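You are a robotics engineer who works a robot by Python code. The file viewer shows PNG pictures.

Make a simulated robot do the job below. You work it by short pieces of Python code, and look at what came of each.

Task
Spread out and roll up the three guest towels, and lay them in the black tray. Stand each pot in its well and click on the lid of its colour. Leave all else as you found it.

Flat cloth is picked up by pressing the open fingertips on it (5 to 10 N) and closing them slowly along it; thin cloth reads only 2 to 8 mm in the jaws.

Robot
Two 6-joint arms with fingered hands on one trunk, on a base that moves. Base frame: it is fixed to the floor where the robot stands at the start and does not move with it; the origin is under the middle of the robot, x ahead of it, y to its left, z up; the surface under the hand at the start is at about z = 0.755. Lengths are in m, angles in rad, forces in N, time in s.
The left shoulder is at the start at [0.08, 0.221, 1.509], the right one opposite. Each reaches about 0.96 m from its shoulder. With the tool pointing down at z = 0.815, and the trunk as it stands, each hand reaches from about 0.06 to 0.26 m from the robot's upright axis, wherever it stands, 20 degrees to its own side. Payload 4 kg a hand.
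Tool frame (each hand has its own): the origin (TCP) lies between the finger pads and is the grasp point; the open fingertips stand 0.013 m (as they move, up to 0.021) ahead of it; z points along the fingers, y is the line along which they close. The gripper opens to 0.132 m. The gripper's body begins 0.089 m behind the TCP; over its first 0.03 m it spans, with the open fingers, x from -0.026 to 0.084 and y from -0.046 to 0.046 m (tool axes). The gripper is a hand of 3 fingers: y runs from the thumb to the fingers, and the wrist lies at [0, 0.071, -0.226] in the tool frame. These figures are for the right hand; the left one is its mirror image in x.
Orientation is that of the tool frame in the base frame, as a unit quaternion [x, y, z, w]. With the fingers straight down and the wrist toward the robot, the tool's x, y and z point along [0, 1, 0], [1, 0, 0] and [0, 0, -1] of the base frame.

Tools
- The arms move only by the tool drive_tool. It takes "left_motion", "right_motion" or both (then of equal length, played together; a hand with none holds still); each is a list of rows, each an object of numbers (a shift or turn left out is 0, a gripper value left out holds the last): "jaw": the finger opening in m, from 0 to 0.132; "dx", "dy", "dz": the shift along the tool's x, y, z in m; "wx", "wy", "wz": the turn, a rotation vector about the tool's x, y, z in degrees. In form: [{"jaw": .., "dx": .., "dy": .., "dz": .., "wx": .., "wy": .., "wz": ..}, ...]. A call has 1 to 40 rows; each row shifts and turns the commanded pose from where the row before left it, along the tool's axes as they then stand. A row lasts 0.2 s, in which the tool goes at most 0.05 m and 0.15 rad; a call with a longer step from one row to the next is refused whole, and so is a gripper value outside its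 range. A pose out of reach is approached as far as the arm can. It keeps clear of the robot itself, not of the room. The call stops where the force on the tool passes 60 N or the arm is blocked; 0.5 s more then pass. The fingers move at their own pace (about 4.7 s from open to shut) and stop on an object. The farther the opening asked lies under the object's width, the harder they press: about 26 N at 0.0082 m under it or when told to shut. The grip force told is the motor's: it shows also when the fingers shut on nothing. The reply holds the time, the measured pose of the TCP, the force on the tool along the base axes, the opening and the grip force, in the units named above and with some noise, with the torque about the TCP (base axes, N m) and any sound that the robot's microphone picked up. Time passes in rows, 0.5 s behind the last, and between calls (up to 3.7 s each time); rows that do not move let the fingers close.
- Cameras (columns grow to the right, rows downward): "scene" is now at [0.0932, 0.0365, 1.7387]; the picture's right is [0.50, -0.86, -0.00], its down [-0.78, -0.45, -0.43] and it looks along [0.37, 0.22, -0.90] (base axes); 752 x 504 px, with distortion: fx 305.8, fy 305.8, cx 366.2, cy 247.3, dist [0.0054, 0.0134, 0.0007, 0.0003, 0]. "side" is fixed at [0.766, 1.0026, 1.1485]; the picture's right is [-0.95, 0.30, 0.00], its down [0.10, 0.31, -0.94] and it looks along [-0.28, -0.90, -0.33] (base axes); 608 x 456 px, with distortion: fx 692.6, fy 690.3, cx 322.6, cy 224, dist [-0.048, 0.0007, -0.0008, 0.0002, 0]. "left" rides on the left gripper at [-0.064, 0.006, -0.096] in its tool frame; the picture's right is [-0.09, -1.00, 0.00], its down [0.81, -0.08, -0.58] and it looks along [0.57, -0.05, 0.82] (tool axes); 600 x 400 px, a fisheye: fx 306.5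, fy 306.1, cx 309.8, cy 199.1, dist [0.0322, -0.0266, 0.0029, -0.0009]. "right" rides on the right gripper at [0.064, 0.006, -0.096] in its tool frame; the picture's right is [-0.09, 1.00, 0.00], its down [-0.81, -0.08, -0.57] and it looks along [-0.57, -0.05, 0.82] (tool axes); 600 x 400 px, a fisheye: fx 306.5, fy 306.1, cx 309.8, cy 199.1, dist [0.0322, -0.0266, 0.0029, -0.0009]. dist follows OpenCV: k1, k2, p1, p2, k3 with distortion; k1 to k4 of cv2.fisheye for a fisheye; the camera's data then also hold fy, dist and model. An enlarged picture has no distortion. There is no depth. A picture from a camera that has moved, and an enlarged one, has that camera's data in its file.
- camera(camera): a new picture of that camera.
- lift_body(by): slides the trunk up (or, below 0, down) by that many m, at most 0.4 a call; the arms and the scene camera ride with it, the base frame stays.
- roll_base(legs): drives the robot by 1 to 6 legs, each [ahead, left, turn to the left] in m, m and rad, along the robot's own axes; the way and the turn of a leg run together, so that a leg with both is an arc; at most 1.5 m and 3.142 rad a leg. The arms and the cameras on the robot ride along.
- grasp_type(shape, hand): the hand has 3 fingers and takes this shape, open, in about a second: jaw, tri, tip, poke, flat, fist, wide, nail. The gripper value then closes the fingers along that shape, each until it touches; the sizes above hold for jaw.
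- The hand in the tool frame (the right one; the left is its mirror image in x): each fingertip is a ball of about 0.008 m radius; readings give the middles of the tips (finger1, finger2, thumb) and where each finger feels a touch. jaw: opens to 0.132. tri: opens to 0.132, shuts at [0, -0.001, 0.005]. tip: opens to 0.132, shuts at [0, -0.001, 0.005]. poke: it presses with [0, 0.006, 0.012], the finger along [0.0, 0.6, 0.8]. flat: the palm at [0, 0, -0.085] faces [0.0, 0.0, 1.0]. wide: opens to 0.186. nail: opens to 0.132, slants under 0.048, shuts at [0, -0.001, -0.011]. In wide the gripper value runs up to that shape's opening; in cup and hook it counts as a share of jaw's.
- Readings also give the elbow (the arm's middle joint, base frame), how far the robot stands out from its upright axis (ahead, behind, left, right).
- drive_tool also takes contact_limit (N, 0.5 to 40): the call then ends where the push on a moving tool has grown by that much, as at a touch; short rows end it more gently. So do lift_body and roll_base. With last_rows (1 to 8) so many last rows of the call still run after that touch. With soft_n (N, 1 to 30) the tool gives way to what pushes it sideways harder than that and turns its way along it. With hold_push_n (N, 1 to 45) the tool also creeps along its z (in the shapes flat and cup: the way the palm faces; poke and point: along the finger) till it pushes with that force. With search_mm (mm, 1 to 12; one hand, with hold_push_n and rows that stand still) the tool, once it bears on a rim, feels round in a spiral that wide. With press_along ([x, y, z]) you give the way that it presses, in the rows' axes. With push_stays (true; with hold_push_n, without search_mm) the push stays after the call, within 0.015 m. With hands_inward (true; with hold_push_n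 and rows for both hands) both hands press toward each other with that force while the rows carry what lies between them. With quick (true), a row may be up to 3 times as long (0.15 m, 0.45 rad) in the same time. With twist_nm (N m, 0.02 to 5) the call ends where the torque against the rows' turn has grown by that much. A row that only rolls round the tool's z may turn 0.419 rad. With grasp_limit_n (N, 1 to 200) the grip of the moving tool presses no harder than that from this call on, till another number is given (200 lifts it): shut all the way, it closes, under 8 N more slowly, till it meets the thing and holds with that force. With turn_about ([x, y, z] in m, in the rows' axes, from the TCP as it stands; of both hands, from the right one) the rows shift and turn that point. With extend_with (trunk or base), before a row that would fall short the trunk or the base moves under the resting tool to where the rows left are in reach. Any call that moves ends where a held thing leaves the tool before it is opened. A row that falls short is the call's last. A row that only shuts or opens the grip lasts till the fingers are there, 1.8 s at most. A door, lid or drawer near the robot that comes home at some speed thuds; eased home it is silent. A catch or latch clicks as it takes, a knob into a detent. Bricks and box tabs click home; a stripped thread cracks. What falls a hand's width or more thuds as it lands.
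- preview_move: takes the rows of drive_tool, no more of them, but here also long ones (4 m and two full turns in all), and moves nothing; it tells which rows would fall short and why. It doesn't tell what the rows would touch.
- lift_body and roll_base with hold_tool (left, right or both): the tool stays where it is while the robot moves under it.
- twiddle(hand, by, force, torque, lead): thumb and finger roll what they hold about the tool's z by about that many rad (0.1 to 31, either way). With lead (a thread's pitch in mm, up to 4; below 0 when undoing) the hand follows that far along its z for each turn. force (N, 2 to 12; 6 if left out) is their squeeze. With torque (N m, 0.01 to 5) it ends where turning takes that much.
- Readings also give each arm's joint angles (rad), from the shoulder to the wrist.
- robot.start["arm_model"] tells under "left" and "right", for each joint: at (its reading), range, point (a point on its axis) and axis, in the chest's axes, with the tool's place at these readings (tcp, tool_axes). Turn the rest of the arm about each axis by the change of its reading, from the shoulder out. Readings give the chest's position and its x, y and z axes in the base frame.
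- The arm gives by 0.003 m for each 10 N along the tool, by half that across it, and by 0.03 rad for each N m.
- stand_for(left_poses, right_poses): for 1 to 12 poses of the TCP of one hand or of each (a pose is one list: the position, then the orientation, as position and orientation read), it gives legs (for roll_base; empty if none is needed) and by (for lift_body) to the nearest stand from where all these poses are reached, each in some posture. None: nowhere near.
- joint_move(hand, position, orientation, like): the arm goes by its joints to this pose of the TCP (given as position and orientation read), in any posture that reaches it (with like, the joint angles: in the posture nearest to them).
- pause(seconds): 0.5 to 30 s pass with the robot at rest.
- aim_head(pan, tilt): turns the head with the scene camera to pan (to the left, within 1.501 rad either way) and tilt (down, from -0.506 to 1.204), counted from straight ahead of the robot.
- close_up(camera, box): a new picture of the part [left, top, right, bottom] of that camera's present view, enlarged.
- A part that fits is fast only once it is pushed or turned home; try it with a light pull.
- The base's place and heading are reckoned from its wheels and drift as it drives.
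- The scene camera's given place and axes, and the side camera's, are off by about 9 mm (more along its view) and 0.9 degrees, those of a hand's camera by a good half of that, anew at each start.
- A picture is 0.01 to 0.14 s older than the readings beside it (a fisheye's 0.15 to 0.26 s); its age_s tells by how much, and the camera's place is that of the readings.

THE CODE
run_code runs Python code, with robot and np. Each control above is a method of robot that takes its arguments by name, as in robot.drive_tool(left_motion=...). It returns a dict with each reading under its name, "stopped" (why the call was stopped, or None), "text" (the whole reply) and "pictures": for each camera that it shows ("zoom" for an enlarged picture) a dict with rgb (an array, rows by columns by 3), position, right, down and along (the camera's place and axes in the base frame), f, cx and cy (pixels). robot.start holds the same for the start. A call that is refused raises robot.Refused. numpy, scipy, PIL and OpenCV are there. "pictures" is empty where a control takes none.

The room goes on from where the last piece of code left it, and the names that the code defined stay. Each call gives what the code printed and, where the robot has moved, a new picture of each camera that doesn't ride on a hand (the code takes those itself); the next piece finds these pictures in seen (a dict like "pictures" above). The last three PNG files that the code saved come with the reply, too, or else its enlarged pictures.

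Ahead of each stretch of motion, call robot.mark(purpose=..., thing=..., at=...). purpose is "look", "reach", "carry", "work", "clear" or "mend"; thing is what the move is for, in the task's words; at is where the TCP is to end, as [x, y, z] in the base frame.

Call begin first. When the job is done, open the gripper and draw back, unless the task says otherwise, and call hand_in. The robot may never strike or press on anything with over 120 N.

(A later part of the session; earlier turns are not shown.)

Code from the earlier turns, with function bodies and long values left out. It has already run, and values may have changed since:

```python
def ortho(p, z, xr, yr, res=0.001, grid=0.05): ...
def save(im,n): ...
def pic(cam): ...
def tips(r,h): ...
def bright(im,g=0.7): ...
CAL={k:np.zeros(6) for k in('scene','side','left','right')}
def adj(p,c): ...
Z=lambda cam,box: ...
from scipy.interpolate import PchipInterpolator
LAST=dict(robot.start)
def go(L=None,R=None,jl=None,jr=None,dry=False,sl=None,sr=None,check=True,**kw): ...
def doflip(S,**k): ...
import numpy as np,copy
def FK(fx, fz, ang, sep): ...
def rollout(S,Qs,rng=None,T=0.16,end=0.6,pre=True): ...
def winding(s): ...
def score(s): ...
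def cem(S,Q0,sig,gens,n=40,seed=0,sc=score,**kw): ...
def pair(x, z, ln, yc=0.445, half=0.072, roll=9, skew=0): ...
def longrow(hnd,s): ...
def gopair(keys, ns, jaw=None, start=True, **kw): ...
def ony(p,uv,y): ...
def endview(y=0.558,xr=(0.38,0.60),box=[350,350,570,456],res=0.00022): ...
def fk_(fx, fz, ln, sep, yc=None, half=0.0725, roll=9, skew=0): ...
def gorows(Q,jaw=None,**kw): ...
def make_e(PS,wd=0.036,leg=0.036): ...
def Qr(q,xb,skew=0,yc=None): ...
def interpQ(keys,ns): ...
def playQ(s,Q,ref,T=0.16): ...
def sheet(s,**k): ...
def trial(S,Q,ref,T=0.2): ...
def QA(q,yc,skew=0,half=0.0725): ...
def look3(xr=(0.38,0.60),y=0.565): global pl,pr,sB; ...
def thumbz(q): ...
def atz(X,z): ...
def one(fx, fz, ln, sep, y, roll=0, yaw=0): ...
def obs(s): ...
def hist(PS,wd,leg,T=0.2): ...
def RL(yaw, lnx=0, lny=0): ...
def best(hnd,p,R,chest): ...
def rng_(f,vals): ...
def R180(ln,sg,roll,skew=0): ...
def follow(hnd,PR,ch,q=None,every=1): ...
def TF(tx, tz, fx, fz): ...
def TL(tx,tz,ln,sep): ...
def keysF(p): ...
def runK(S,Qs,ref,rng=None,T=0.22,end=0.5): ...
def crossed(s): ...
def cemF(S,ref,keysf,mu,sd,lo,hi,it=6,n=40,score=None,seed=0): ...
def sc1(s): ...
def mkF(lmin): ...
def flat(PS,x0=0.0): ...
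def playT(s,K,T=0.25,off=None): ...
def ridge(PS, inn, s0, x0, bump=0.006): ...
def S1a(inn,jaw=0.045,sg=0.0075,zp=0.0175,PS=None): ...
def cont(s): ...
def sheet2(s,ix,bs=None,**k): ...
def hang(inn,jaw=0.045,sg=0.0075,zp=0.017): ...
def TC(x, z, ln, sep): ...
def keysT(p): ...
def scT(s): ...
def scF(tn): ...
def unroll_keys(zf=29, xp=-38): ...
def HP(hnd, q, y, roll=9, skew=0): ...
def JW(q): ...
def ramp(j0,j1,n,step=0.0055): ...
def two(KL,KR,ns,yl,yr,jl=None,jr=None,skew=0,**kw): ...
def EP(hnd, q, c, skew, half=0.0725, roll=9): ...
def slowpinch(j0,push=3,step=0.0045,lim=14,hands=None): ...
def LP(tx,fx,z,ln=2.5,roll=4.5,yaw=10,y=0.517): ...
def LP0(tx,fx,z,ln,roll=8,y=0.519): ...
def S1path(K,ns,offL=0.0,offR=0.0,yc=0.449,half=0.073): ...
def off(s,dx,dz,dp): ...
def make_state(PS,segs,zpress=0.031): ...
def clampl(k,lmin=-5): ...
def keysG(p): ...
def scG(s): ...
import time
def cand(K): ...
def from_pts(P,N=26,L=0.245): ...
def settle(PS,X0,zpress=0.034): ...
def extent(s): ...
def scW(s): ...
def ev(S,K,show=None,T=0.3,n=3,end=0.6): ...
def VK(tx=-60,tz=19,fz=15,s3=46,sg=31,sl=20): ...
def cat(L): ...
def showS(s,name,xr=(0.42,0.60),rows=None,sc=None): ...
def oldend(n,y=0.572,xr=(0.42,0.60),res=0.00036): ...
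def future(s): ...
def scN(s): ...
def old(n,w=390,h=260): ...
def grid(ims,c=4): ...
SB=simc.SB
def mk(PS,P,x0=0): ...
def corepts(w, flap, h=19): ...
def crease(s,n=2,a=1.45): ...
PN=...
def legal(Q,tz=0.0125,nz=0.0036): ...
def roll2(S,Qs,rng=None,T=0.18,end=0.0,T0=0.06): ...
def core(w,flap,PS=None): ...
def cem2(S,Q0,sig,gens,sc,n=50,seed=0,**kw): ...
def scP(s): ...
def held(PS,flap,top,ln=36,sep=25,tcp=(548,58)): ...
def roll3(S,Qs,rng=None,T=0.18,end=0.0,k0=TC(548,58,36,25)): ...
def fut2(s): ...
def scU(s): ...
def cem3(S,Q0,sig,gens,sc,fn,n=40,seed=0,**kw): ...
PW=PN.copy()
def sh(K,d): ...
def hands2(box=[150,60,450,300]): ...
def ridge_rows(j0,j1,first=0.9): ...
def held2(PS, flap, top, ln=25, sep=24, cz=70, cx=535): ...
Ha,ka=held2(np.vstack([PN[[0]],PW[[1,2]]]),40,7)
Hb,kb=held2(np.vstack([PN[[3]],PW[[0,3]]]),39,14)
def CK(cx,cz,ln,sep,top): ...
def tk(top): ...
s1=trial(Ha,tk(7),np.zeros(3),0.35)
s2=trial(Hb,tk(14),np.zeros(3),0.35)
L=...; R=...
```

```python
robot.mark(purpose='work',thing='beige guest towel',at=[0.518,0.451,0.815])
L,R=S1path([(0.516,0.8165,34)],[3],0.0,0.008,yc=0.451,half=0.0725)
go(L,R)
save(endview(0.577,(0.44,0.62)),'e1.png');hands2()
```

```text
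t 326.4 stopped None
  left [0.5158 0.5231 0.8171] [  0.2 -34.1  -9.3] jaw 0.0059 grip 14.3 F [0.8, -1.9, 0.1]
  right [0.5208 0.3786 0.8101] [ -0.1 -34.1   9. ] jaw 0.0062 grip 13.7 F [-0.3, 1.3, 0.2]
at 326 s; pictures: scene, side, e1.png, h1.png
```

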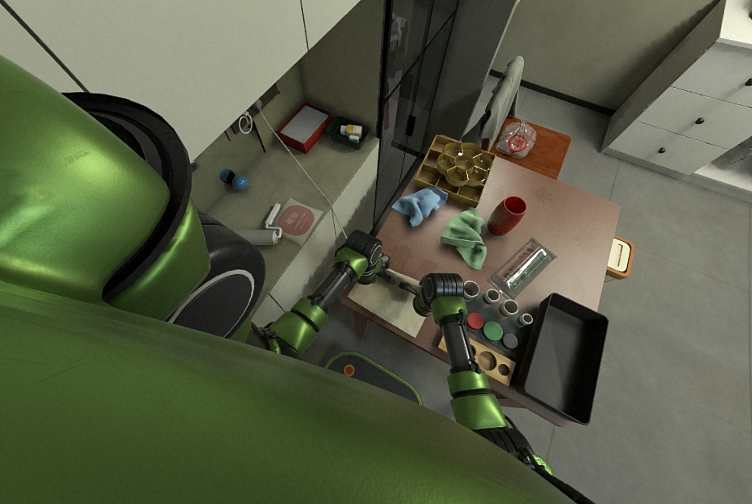

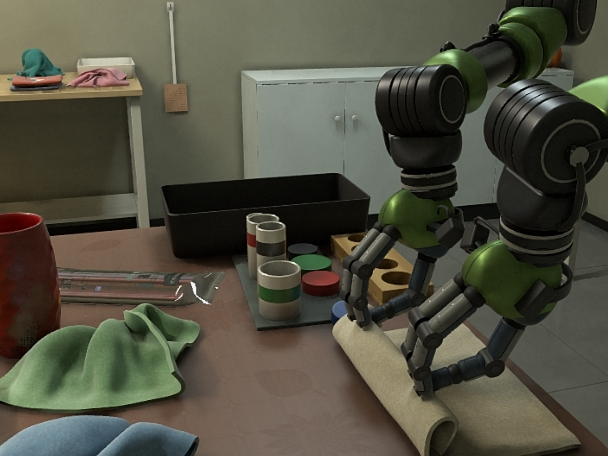

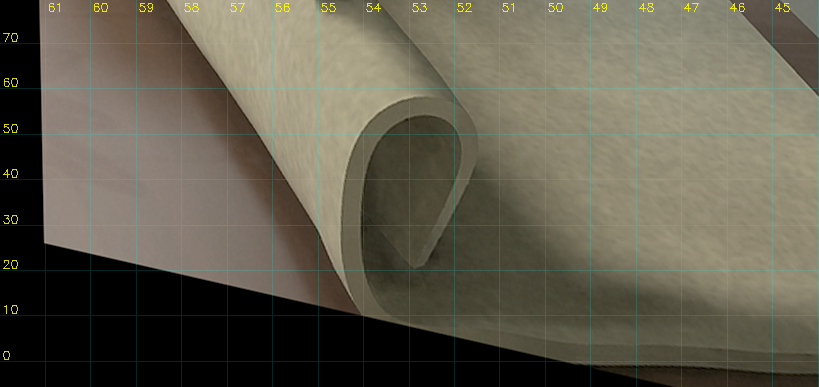

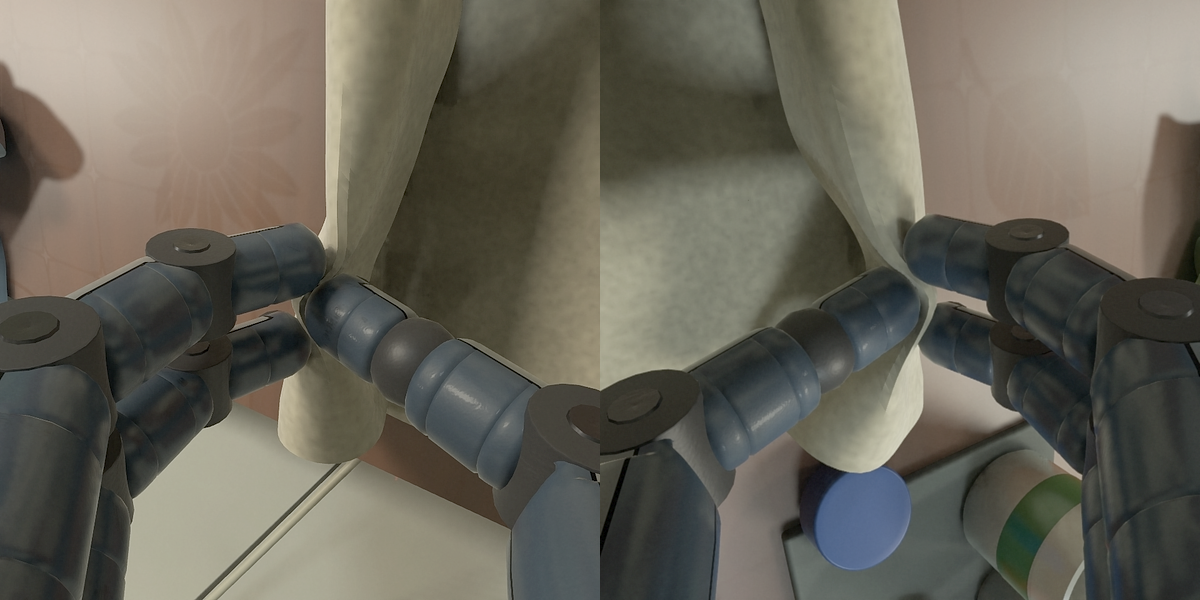

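```python
robot.mark(purpose='work',thing='beige guest towel',at=[0.503,0.451,0.787])
KL=[TC(516,61.5,34,23),TC(514,48,48,23),TC(506,38,54,23),TC(500,31,54,23)]
KR=[TC(521,54.5,34,23),TC(520,43,48,23),TC(512,34,54,23),TC(506,30,54,23)]
two(KL,KR,[3,2,2],0.5235,0.3785,jl=0.0,jr=0.0)
save(endview(0.577,(0.44,0.62)),'e1.png');hands2();print(tips(LAST,'left'),tips(LAST,'right'))
```

```text
t 328.4 stopped None
  left [0.4998 0.5234 0.7861] [ -0.  -54.   -8.9] jaw 0.0059 grip 14.1 F [0.3, -2.5, -0.1]
  right [0.5051 0.3785 0.7856] [  0.  -54.    8.7] jaw 0.0062 grip 13.8 F [-1.1, 1.6, -0.1]
[[0.5049 0.5111 0.7911]
 [0.5094 0.5348 0.7895]
 [0.4981 0.5226 0.7813]] [[0.5117 0.3916 0.7903]
 [0.515  0.3677 0.7897]
 [0.5022 0.3791 0.7799]]
at 328 s; pictures: scene, side, e1.png, h1.png
```

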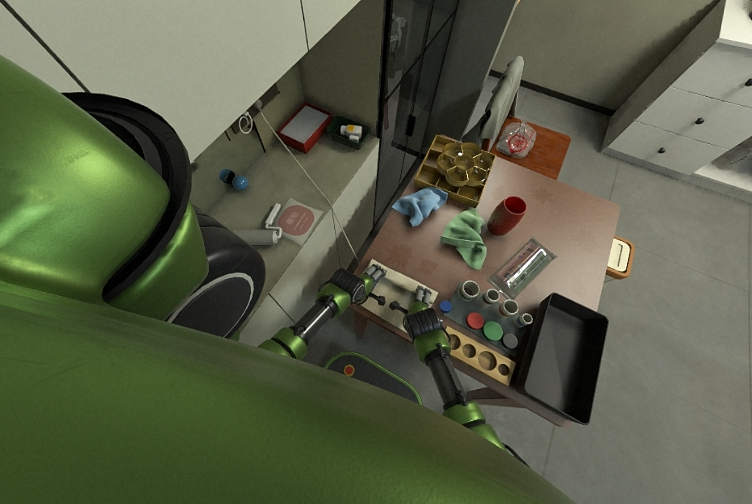

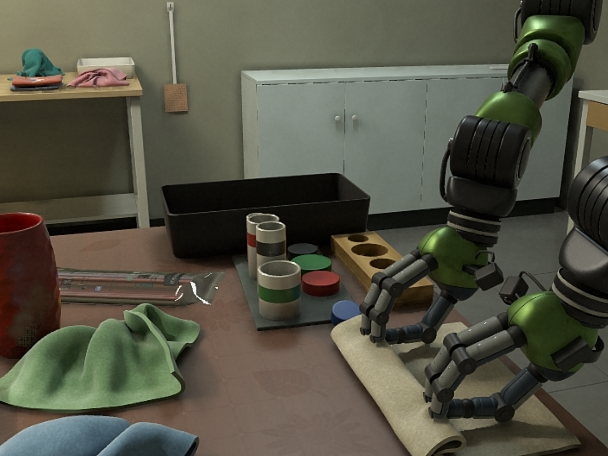

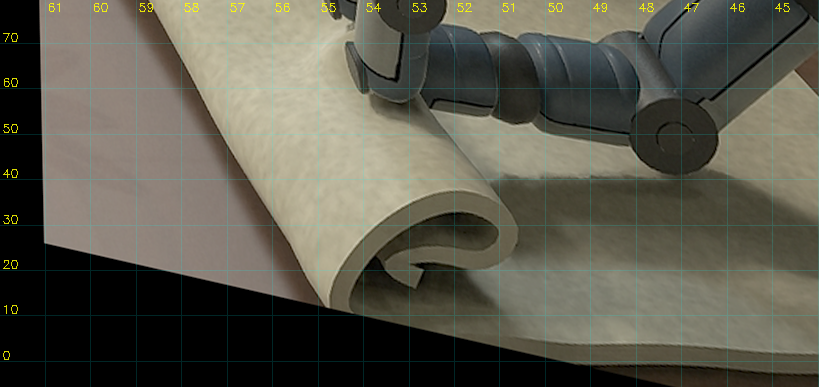

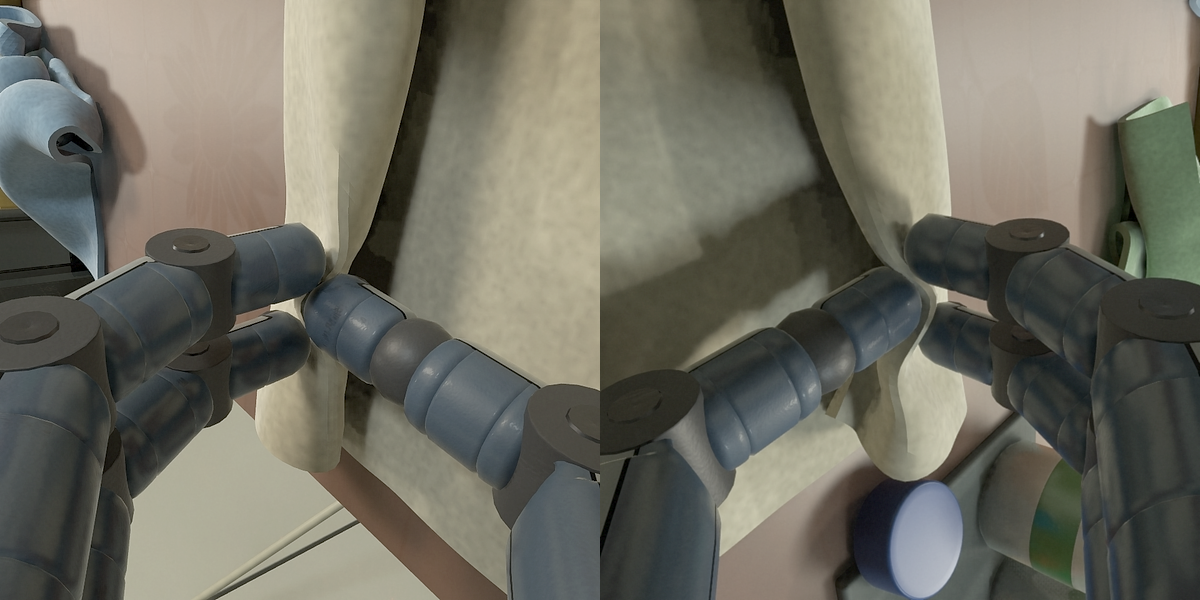

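```python
robot.mark(purpose='work',thing='beige guest towel',at=[0.482,0.451,0.795])
KL=[TC(500,31,54,23),TC(494,46,54,23),TC(479,42,54,23)]
KR=[TC(506,30,54,23),TC(500,43,54,23),TC(485,39,54,23)]
two(KL,KR,[2,2],0.5235,0.3785,jl=0.0,jr=0.0)
save(endview(0.577,(0.44,0.62)),'e1.png');hands2()
```

```text
t 329.7 stopped None
  left [0.4793 0.5239 0.7982] [  0.2 -54.1  -8.9] jaw 0.0059 grip 13.9 F [-0.4, -2.6, 0.3]
  right [0.4852 0.3787 0.7948] [ -0.2 -54.1   9.3] jaw 0.0062 grip 14.0 F [-0.8, 1.3, 0.0]
at 330 s; pictures: scene, side, e1.png, h1.png
```

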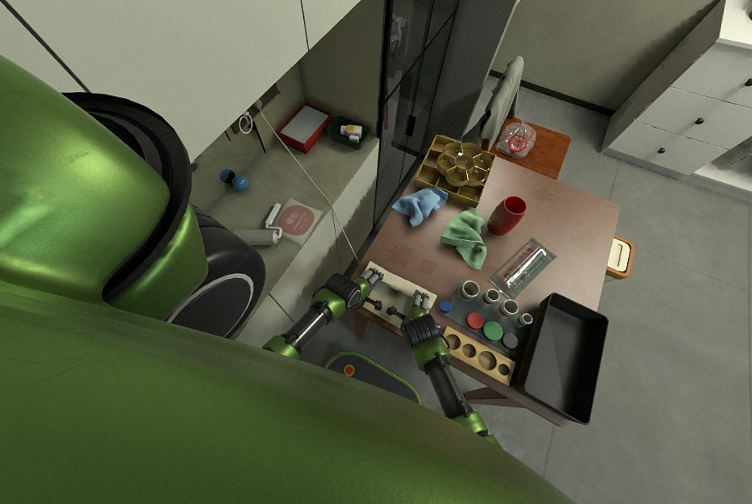

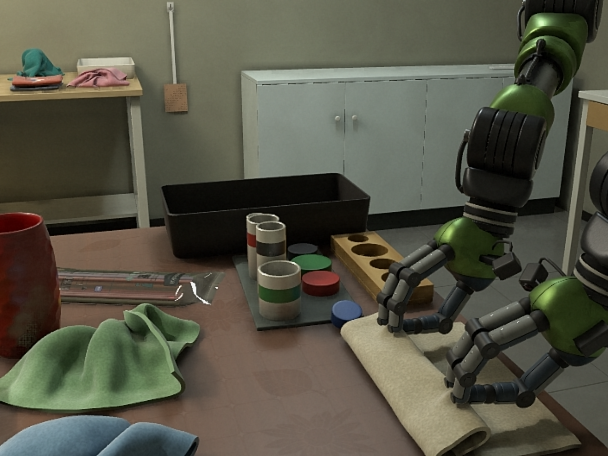

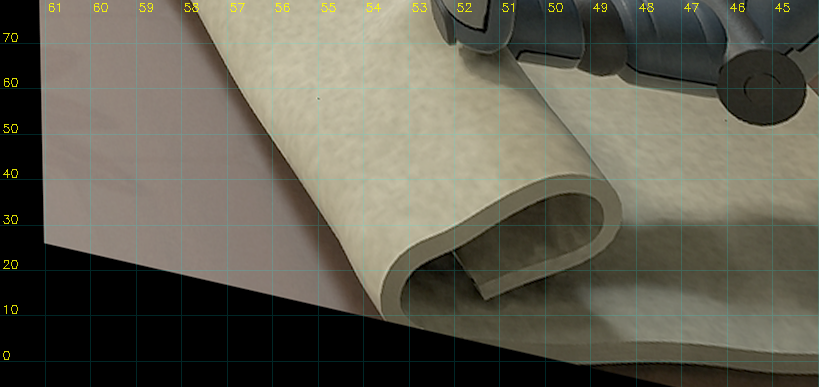

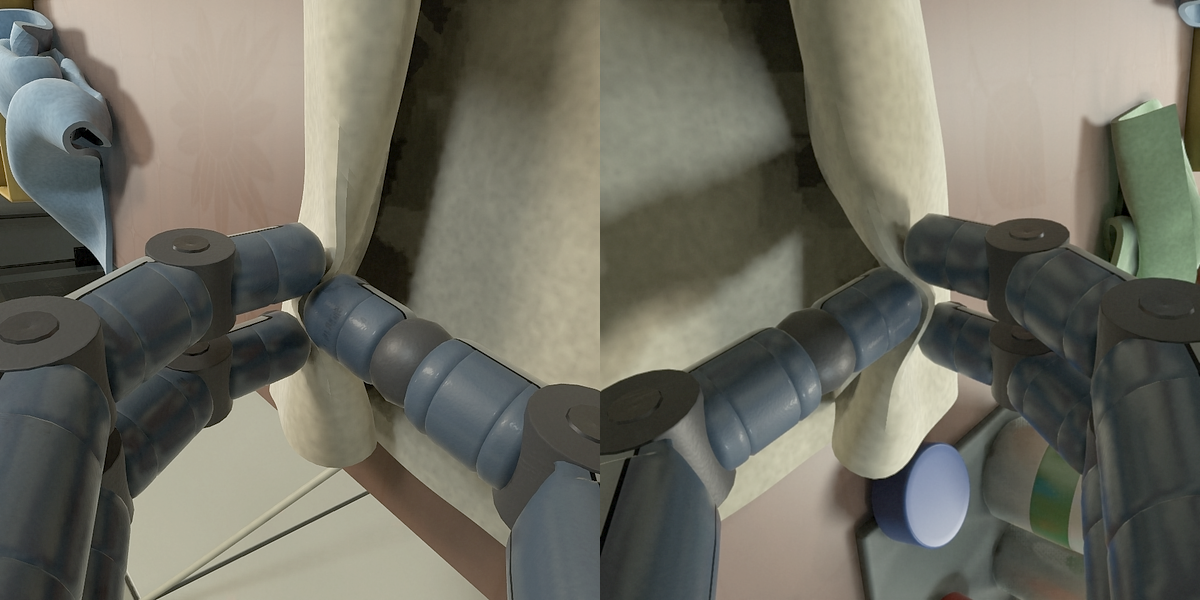

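```python
robot.mark(purpose='work',thing='beige guest towel',at=[0.498,0.451,0.786])
KL=[TC(479,42,54,23),TC(481,31,54,23),TC(495,30,54,23)]
KR=[TC(485,39,54,23),TC(486,30,54,23),TC(500,29.5,54,23)]
two(KL,KR,[2,3],0.5235,0.3785,jl=0.0,jr=0.0)
save(endview(0.577,(0.44,0.62)),'e1.png');hands2()
```

```text
t 331.4 stopped None
  left [0.495  0.5231 0.7846] [ -0.3 -53.9  -9. ] jaw 0.0059 grip 13.6 F [-0.9, -2.2, 0.0]
  right [0.4999 0.3782 0.7848] [ -0.1 -54.1   9.2] jaw 0.0062 grip 14.6 F [-1.8, 1.6, 0.3]
at 331 s; pictures: scene, side, e1.png, h1.png
```

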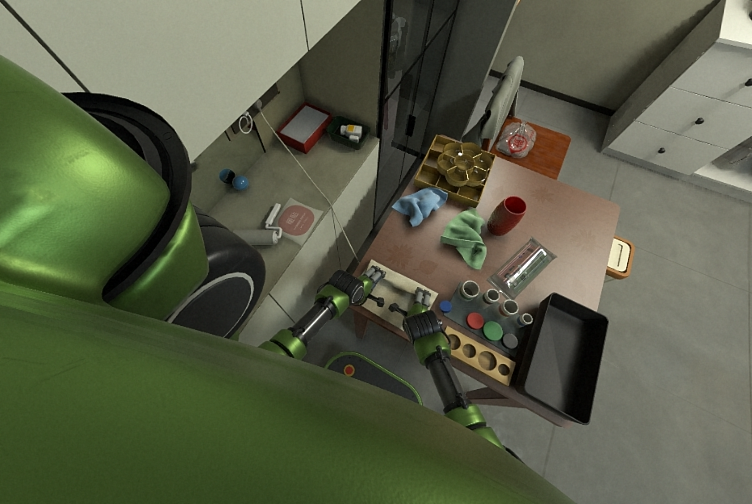

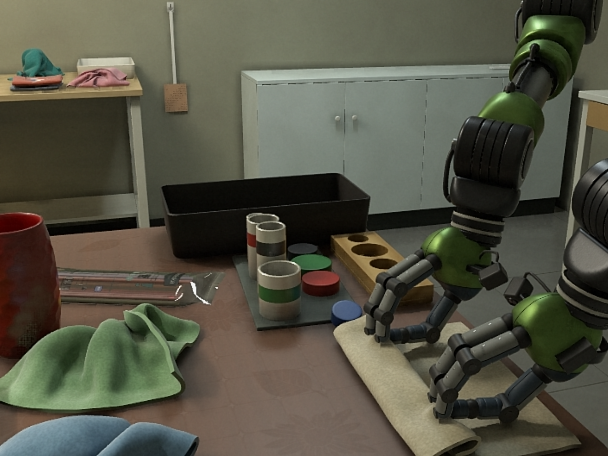

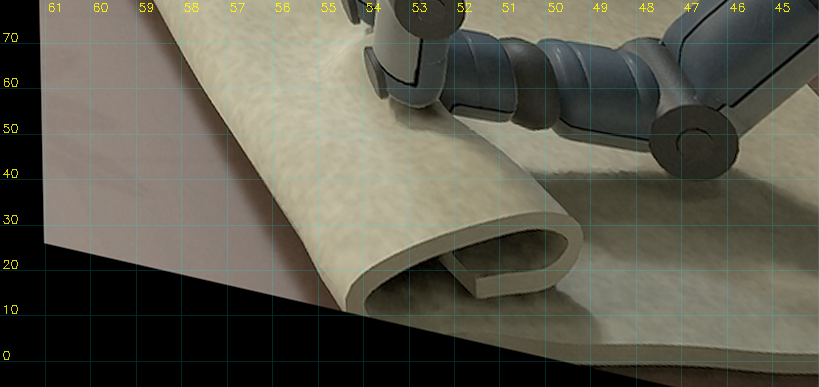

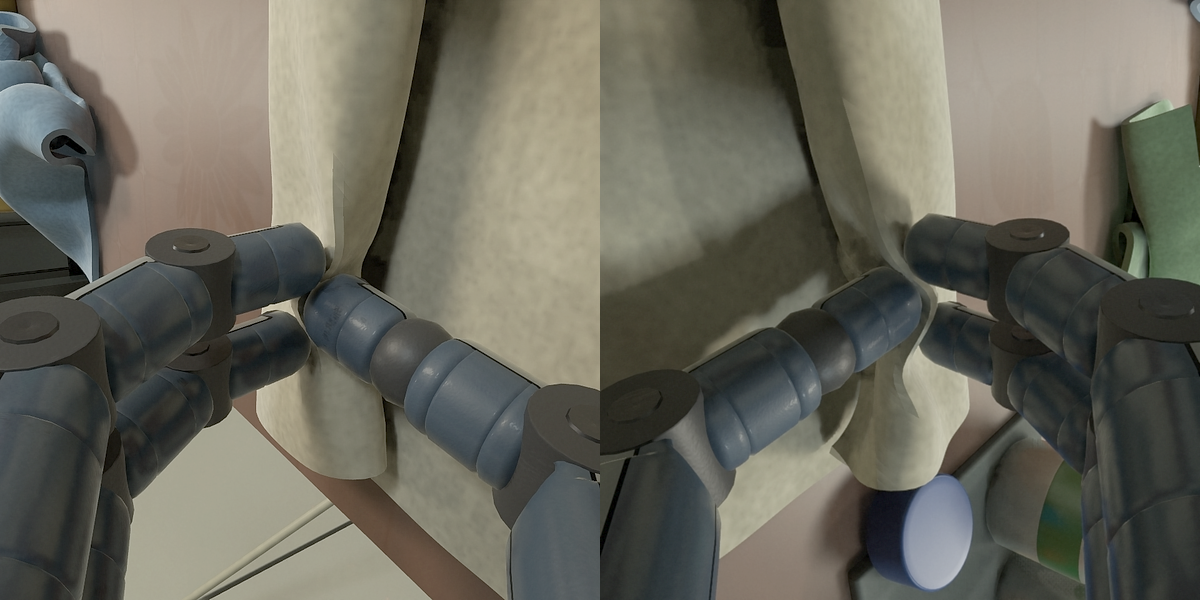

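```python
pl=adj(pic('left'),CAL['left']) if False else pic('left')
sB=Z('scene',[345,235,460,335])
a=ortho(sB,0.78,(0.44,0.58),(0.52,0.62),0.0002,0.01);b=ortho(pl,0.78,(0.44,0.58),(0.52,0.62),0.0002,0.01);c=ortho(sB,0.76,(0.36,0.50),(0.52,0.62),0.0002,0.01)
save(np.hstack([bright(a),bright(b),bright(c)]),'o1.png')
```

```text
at 331 s; pictures: o1.png
```

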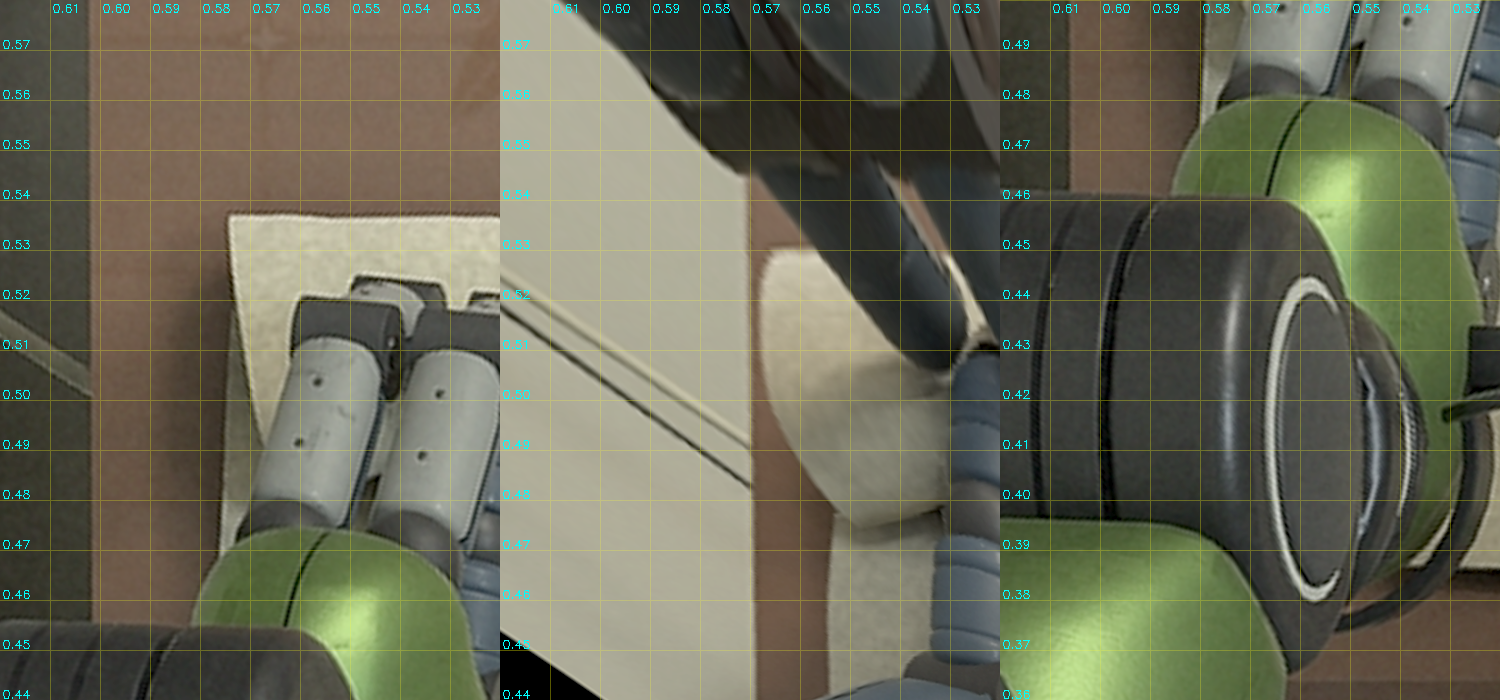

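```python
robot.mark(purpose='mend',thing='beige guest towel',at=[0.522,0.451,0.813])
KL=[TC(495,30,54,23),TC(500,50,42,23),TC(513,61,30,23),TC(523,59,22,23)]
KR=[TC(500,29.5,54,23),TC(505,45,42,23),TC(517,54,30,23),TC(526,52,22,23)]
two(KL,KR,[2,2,2],0.5235,0.3785,jl=0.0,jr=0.0)
save(endview(0.569,(0.44,0.62)),'e1.png');hands2()
```

```text
t 333.7 stopped None
  left [0.5235 0.5237 0.8151] [ -0.  -22.3  -8.8] jaw 0.0056 grip 14.1 F [0.4, -1.7, -0.1]
  right [0.5266 0.3791 0.807 ] [ -0.1 -21.8   9. ] jaw 0.0059 grip 13.7 F [0.0, 0.1, 0.4]
at 334 s; pictures: scene, side, e1.png, h1.png
```

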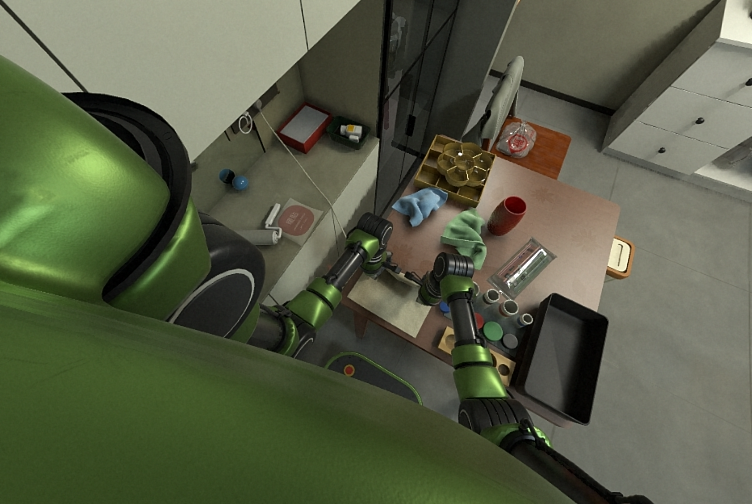

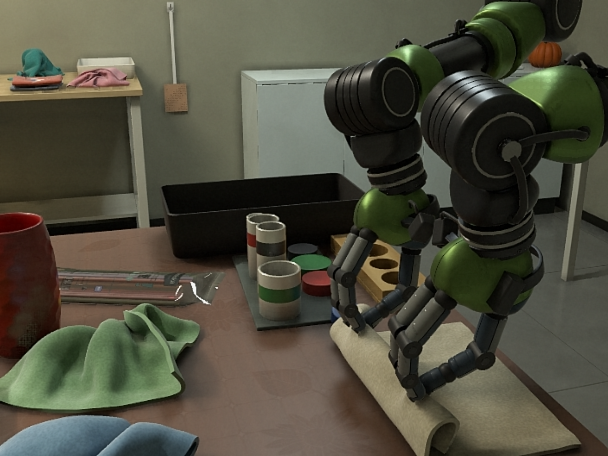

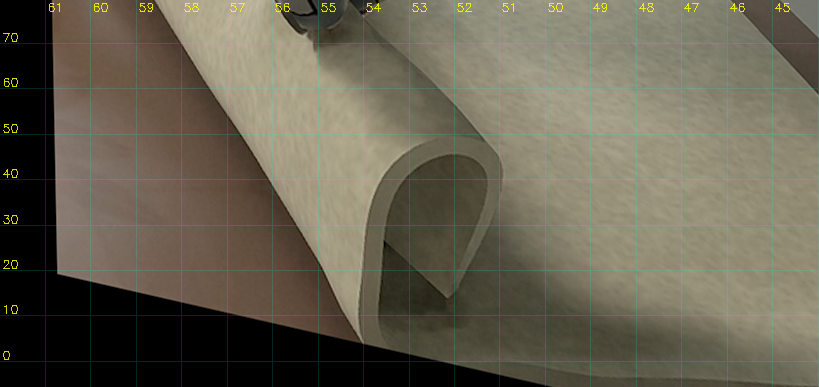

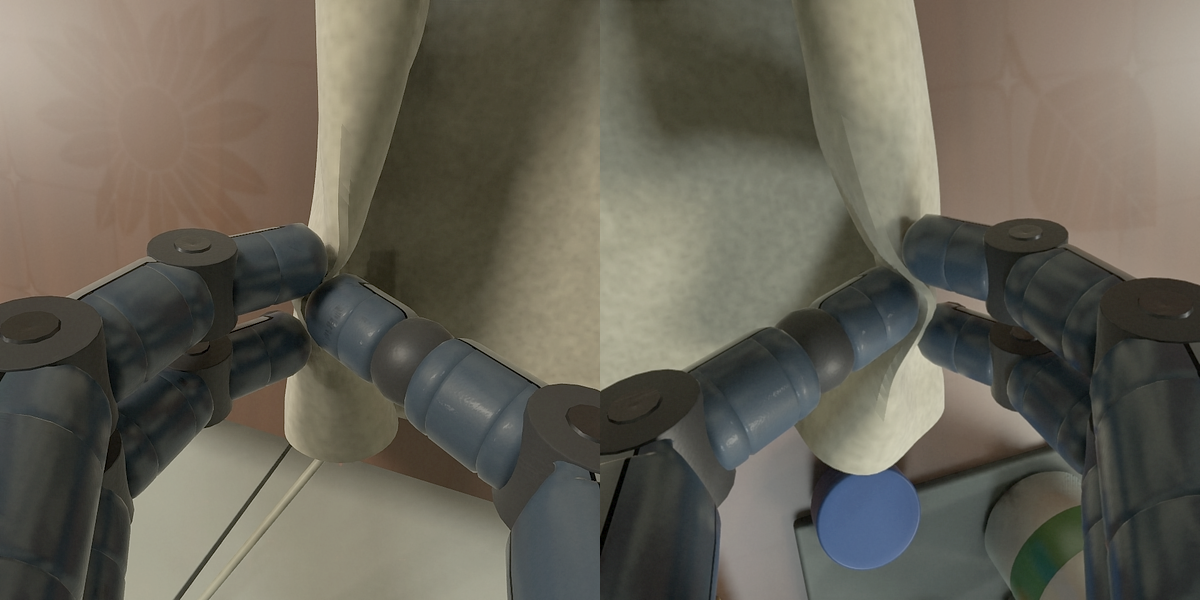

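```python
robot.mark(purpose='work',thing='beige guest towel',at=[0.501,0.451,0.785])
KL=[TC(523.5,59.5,22,23),TC(534,55,19,23),TC(533,49,17,23),TC(516,43.5,20,23),TC(504,36,28,23),TC(499,29,36,23)]
KR=[TC(526.5,51.5,22,23),TC(537,47,19,23),TC(535,41,17,23),TC(520,36,20,23),TC(510,31,28,23),TC(505,28.5,36,23)]
two(KL,KR,[2,1,2,2,2],0.5235,0.3785,jl=0.0,jr=0.0)
save(endview(0.569,(0.44,0.62)),'e1.png');hands2()
```

```text
t 336.2 stopped None
  left [0.4979 0.5229 0.785 ] [  0.1 -35.5  -9.2] jaw 0.0053 grip 14.0 F [0.3, -1.7, -0.1]
  right [0.5048 0.3778 0.7839] [  0.  -35.7   8.8] jaw 0.0062 grip 13.9 F [-0.3, 1.3, 0.3]
at 336 s; pictures: scene, side, e1.png, h1.png
```

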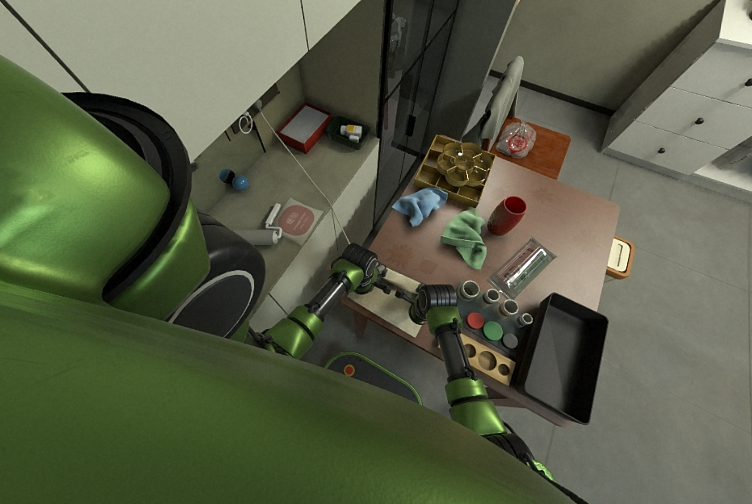

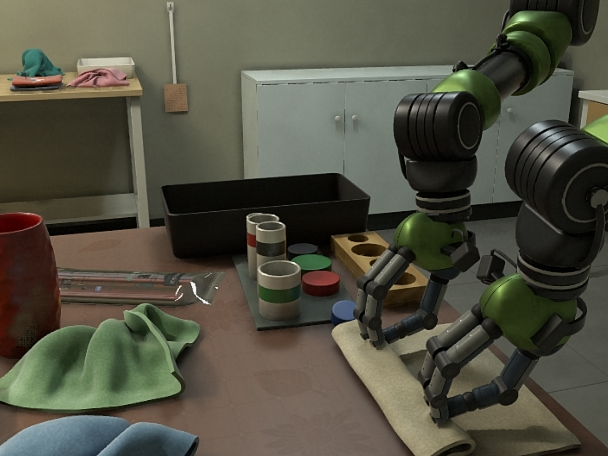

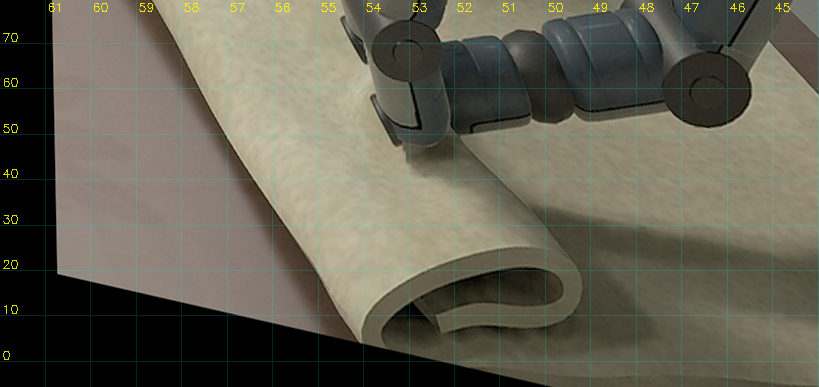

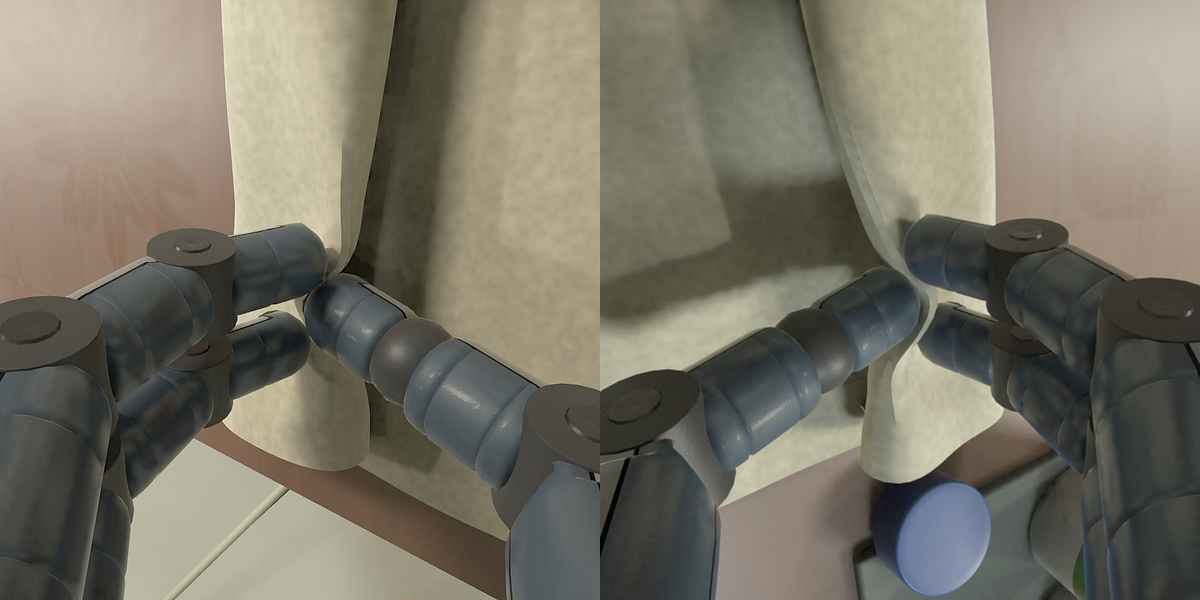

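```python
def coreS(w,flap,PS,h=22):
    s=mk(PS,corepts(w,flap,h));k=int(np.argmax(np.abs(s.tp[0,-6:])));s.t0[:,-6+k]=0.3;s.t0[:,-6+min(k+1,5)]=0.25
    s.run(0.5);s.frames=[];return s
C2=cat([coreS(50,29,PN),coreS(46,27,PN[[0,3]]),coreS(53,27,PN[[1,2]])]);print(np.round(obs(C2)).tolist(),np.round(C2.turns(),2),np.round(fut2(C2),2))
def scR(ph0):
    def f(s):
        f,per,ph,neg=fut2(s);tn=s.turns()
        return np.nan_to_num(np.minimum(f,2.6)+0.9*np.minimum(ph,ph0)+0.5*np.minimum(tn,ph0)+0.25*neg-crossed(s)*0.7-4*np.maximum(abs(s.slide)-0.015,0),nan=-1)
    return f
t0=time.time()
Qs=cand([TF(-64,15,13,14),TF(-48,15,0,14),TF(-46,15,-8,18),TF(-66,15,-20,30),TF(-86,14,-38,36),TF(-98,13,-56,36),TF(-104,13,-72,33),TF(-108,13,-84,29)])
muS,sdS=cem3(C2,Qs,np.array([4,3,4,5.]),40,scR(1.9),roll2,seed=4,end=0.4,T=0.18);print(time.time()-t0);print(np.round(muS).tolist())
s=roll2(C2,muS[None],T=0.4,end=0.6);print(np.round(fut2(s),2),np.round(s.turns(),2),np.round(s.slide*1e3));showS(s,'m1.png',xr=(0.03,0.19))
```

```text
[[159.0, 110.0, -0.0], [159.0, 109.0, -0.0], [159.0, 109.0, -0.0], [160.0, 111.0, -0.0], [167.0, 120.0, -0.0], [167.0, 120.0, -0.0], [158.0, 105.0, -0.0], [158.0, 105.0, -0.0]] [1. 1. 1. 1. 1. 1. 1. 1.] [[  2.22   2.23   2.25   2.2    2.26   2.26   2.18   2.18]
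 [101.09 100.75 100.06 101.6   97.99  98.07 103.78 103.57]
 [  1.09   1.11   1.12   1.07   1.04   1.03   1.11   1.11]
 [  0.     0.     0.     0.     0.     0.     0.     0.  ]]
[[3.57 4.22 4.23 4.37 4.48 4.15 4.41 4.25 4.55 4.32]
 [3.96 4.24 4.33 4.42 4.48 4.3  4.49 4.61 4.55 4.49]]
223.938716173172
[[12.0, 14.0, 1.0, 91.0], [-9.0, 15.0, 0.0, 69.0], [2.0, 21.0, 1.0, 31.0], [-11.0, 29.0, 16.0, 38.0], [-39.0, 33.0, 14.0, 52.0], [-58.0, 33.0, 10.0, 43.0], [-64.0, 31.0, 15.0, 41.0], [-69.0, 28.0, 14.0, 27.0]]
[[  2.65   2.39   2.67   2.69   2.21   2.31   2.31   2.67]
 [ 90.01  97.3   89.75  89.55 100.27  95.69  99.19  90.02]
 [  1.53   1.34   1.55   1.58   1.01   1.05   1.25   1.56]
 [  0.     0.     0.     0.     0.     0.     0.     0.  ]] [1.55 1.49 1.56 1.55 1.   1.01 1.   1.55] [-12. -26. -12.  -6.   2.   0. -19. -11.]
at 336 s; pictures: m1.png
```

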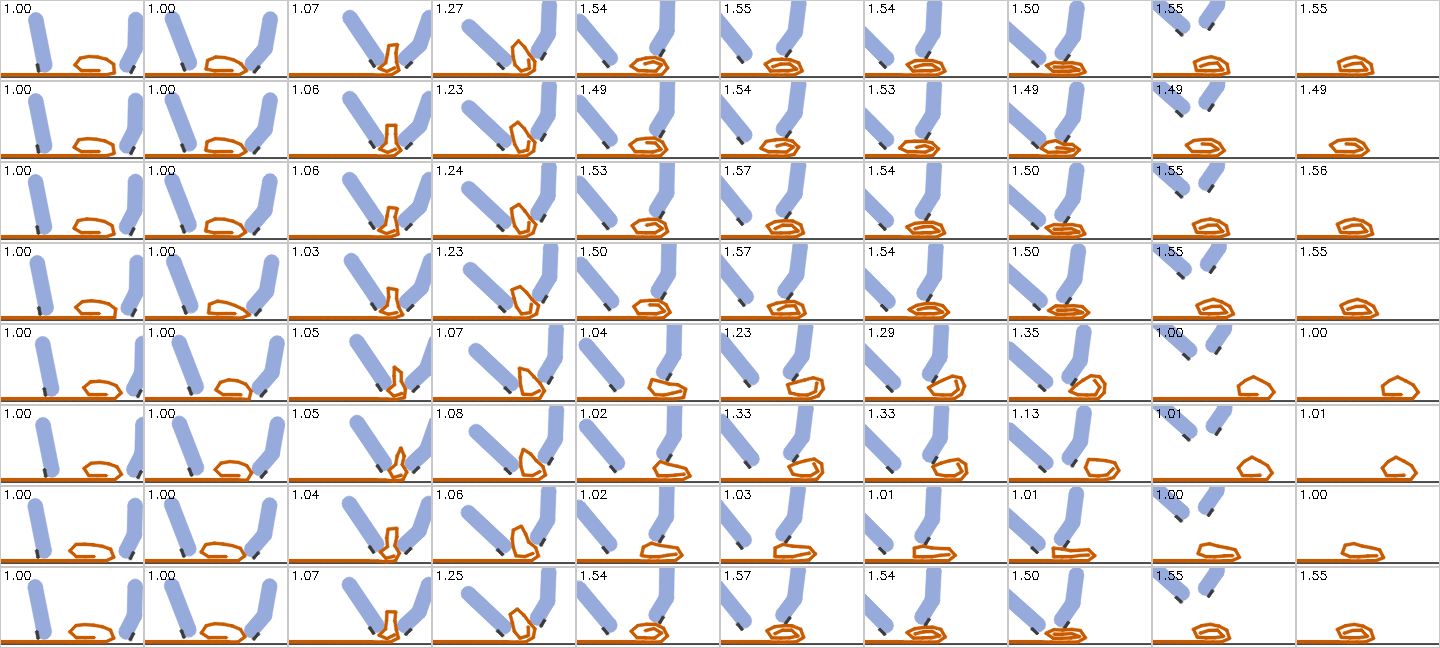

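```python
def pinkeys(F,tx):
    # F: (...,K,2) finger path; the thumb's nail stays on the tail at tx
    fx,fz=F[...,0],np.maximum(F[...,1],13.5);tz=np.full_like(fx,12.0)
    return legal(np.stack(TF(tx+0*fx,tz,fx,fz),-1))
def cemP(S,F0,tx,sig,gens,sc,n=30,seed=0,**kw):
    rng=np.random.default_rng(seed);mu=np.array(F0,float);sd=np.ones_like(mu)*sig;log=[]
    for g in range(gens):
        z=rng.normal(size=(n,)+mu.shape);z=(z+np.roll(z,1,1))/1.414;F=mu+sd*z;F[0]=mu
        s=roll2(S,pinkeys(F,tx),rng,**kw);r=sc(s).reshape(n,-1);J=0.7*r.mean(1)+0.3*r.min(1)-0.001*np.abs(np.diff(F,2,axis=1)).sum((1,2))
        o=np.argsort(-J)[:n//5];w=np.log(len(o)+.5)-np.log(np.arange(len(o))+1);w/=w.sum()
        new=np.tensordot(w,F[o],1);sd=np.sqrt(0.85*sd**2+0.15*np.tensordot(w,(F[o]-mu)**2,1));mu=new;log.append((round(J[0],2),round(J[o[0]],2)))
    print(np.array(log)[::max(1,gens//10)].T);return mu
t0=time.time()
F0=[(14,13.5),(-4,14),(-18,22),(-33,30),(-49,35),(-64,35),(-78,32),(-88,29)]
F1=cemP(C2,F0,-118,np.array([3,2.5]),22,scR(1.9),end=0.4,T=0.2);print(time.time()-t0);print(np.round(F1).tolist())
s=roll2(C2,pinkeys(F1,-118)[None],T=0.4,end=0.6);print(np.round(fut2(s),2),np.round(s.turns(),2),np.round(s.slide*1e3),np.round(obs(s)).tolist());showS(s,'m1.png',xr=(0.02,0.18))
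```

```text
[[3.76 3.79 3.79 3.96 3.95 3.93 3.79 3.92 3.97 4.   3.94]
 [3.8  3.89 3.87 4.   3.99 4.02 4.06 3.99 4.03 4.04 4.07]]
126.53814387321472
[[-3.0, 9.0], [-10.0, 14.0], [-19.0, 24.0], [-33.0, 32.0], [-44.0, 35.0], [-63.0, 32.0], [-79.0, 27.0], [-96.0, 21.0]]
[[  2.27   2.47   2.46   2.53   2.69   2.68   2.38   2.37]
 [100.4   92.01  92.21  88.19  83.09  83.19  95.53  96.01]
 [  1.2    1.26   1.25   1.2    1.26   1.26   1.23   1.23]
 [  0.     0.     0.     0.     0.     0.     0.     0.  ]] [1. 1. 1. 1. 1. 1. 1. 1.] [ 1.  0. -4. -9. -1. -1. -1. -4.] [[160.0, 100.0, 1.0], [159.0, 110.0, 0.0], [155.0, 106.0, -4.0], [159.0, 108.0, -9.0], [167.0, 118.0, -1.0], [168.0, 118.0, -1.0], [158.0, 102.0, -1.0], [155.0, 98.0, -4.0]]
at 336 s; pictures: m1.png
```

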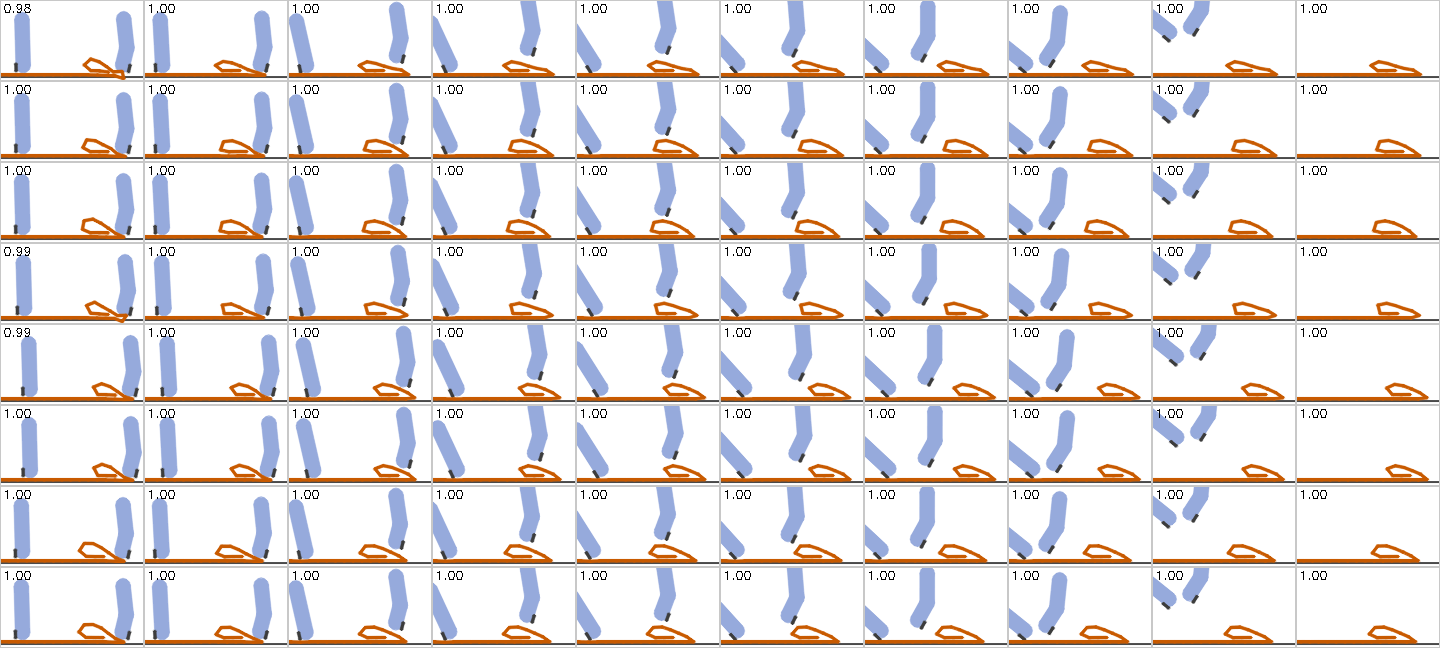

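```python
def C0of(s):
    # arc from the inner end to the place one full turn further out
    X=s.X[:,::-1]*1e3;E=np.diff(X,axis=1);a=-np.c_[np.zeros(s.B),np.cumsum(np.angle(E[:,1:]*E[:,:-1].conj()),1)]
    mid=(X[:,1:]+X[:,:-1])/2;out=[]
    for b in range(s.B):
        ok=(abs(a[b]-2*np.pi)<2.0)&(np.arange(25)>4)
        if not ok.any():out.append(200);continue
        d=np.where(ok,abs(mid[b]-X[b,0]),1e9);j=d.argmin();out.append((j+0.5+np.clip(((X[b,0]-mid[b,j])*E[b,j].conj()).real/96,-.7,.7))*9.8)
    return np.array(out)
def rep(s):
    o=obs(s);print('turns',np.round(s.turns(),2),'C0',np.round(C0of(s)),'rear-end',np.round(o[:,0]-o[:,2]),'w',np.round(o[:,0]-o[:,1]),'slide',np.round(s.slide*1e3) if hasattr(s,'slide') else '')
rep(C2)
def scQ(adv,tn0):
    def f(s):
        o=obs(s);_,_,_,neg=future(s)
        return np.nan_to_num(-0.012*np.maximum(o[:,0]-o[:,2],adv)+1.5*np.minimum(s.turns(),tn0)-0.015*np.clip(C0of(s),85,140)+0.25*neg-crossed(s)*0.7-0.01*np.maximum(o[:,0]-o[:,1]-52,0)+3,nan=-1)
    return f
for F in([(14,13.5),(-4,14),(-18,22),(-33,30),(-49,35),(-64,35),(-74,32)],[(14,13.5),(-8,13.5),(-20,17),(-33,26),(-48,33),(-62,35),(-74,32)],[(14,13.5),(-8,13.5),(-22,14),(-34,22),(-48,30),(-62,33),(-74,31)]):
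    s=roll2(C2,pinkeys(np.array(F,float),-96)[None],T=0.35,end=0.6);rep(s)
showS(s,'m1.png',xr=(0.02,0.18))
```

```text
turns [1. 1. 1. 1. 1. 1. 1. 1.] C0 [105. 105. 105. 105.  97.  97. 111. 111.] rear-end [159. 159. 159. 160. 167. 167. 158. 158.] w [49. 49. 49. 49. 46. 47. 54. 54.] slide 
turns [1.06 1.54 1.   1.   1.   1.59 1.   1.  ] C0 [110.  86. 111. 105. 106.  58. 111. 111.] rear-end [163. 118. 149. 153. 154. 123. 148. 149.] w [50. 48. 50. 51. 49. 48. 52. 50.] slide [-5. -5. -5.  1.  3.  3. -1. -5.]
turns [1.39 1.02 1.   1.39 1.07 1.59 1.   1.  ] C0 [ 93. 145. 114.  90. 146.  60. 111. 112.] rear-end [126. 130. 149. 130. 130. 123. 148. 149.] w [47. 68. 53. 45. 70. 46. 53. 50.] slide [-10. -15. -10.  -9.  -3.  -3. -10. -10.]
turns [1.05 1.04 1.   1.01 1.   1.07 1.   1.  ] C0 [141. 140. 114. 134. 138. 129. 112. 113.] rear-end [149. 144. 147. 140. 154. 151. 142. 145.] w [63. 66. 54. 68. 68. 61. 52. 52.] slide [-20. -21. -15. -19. -17. -21. -12. -15.]
at 336 s; pictures: m1.png
```

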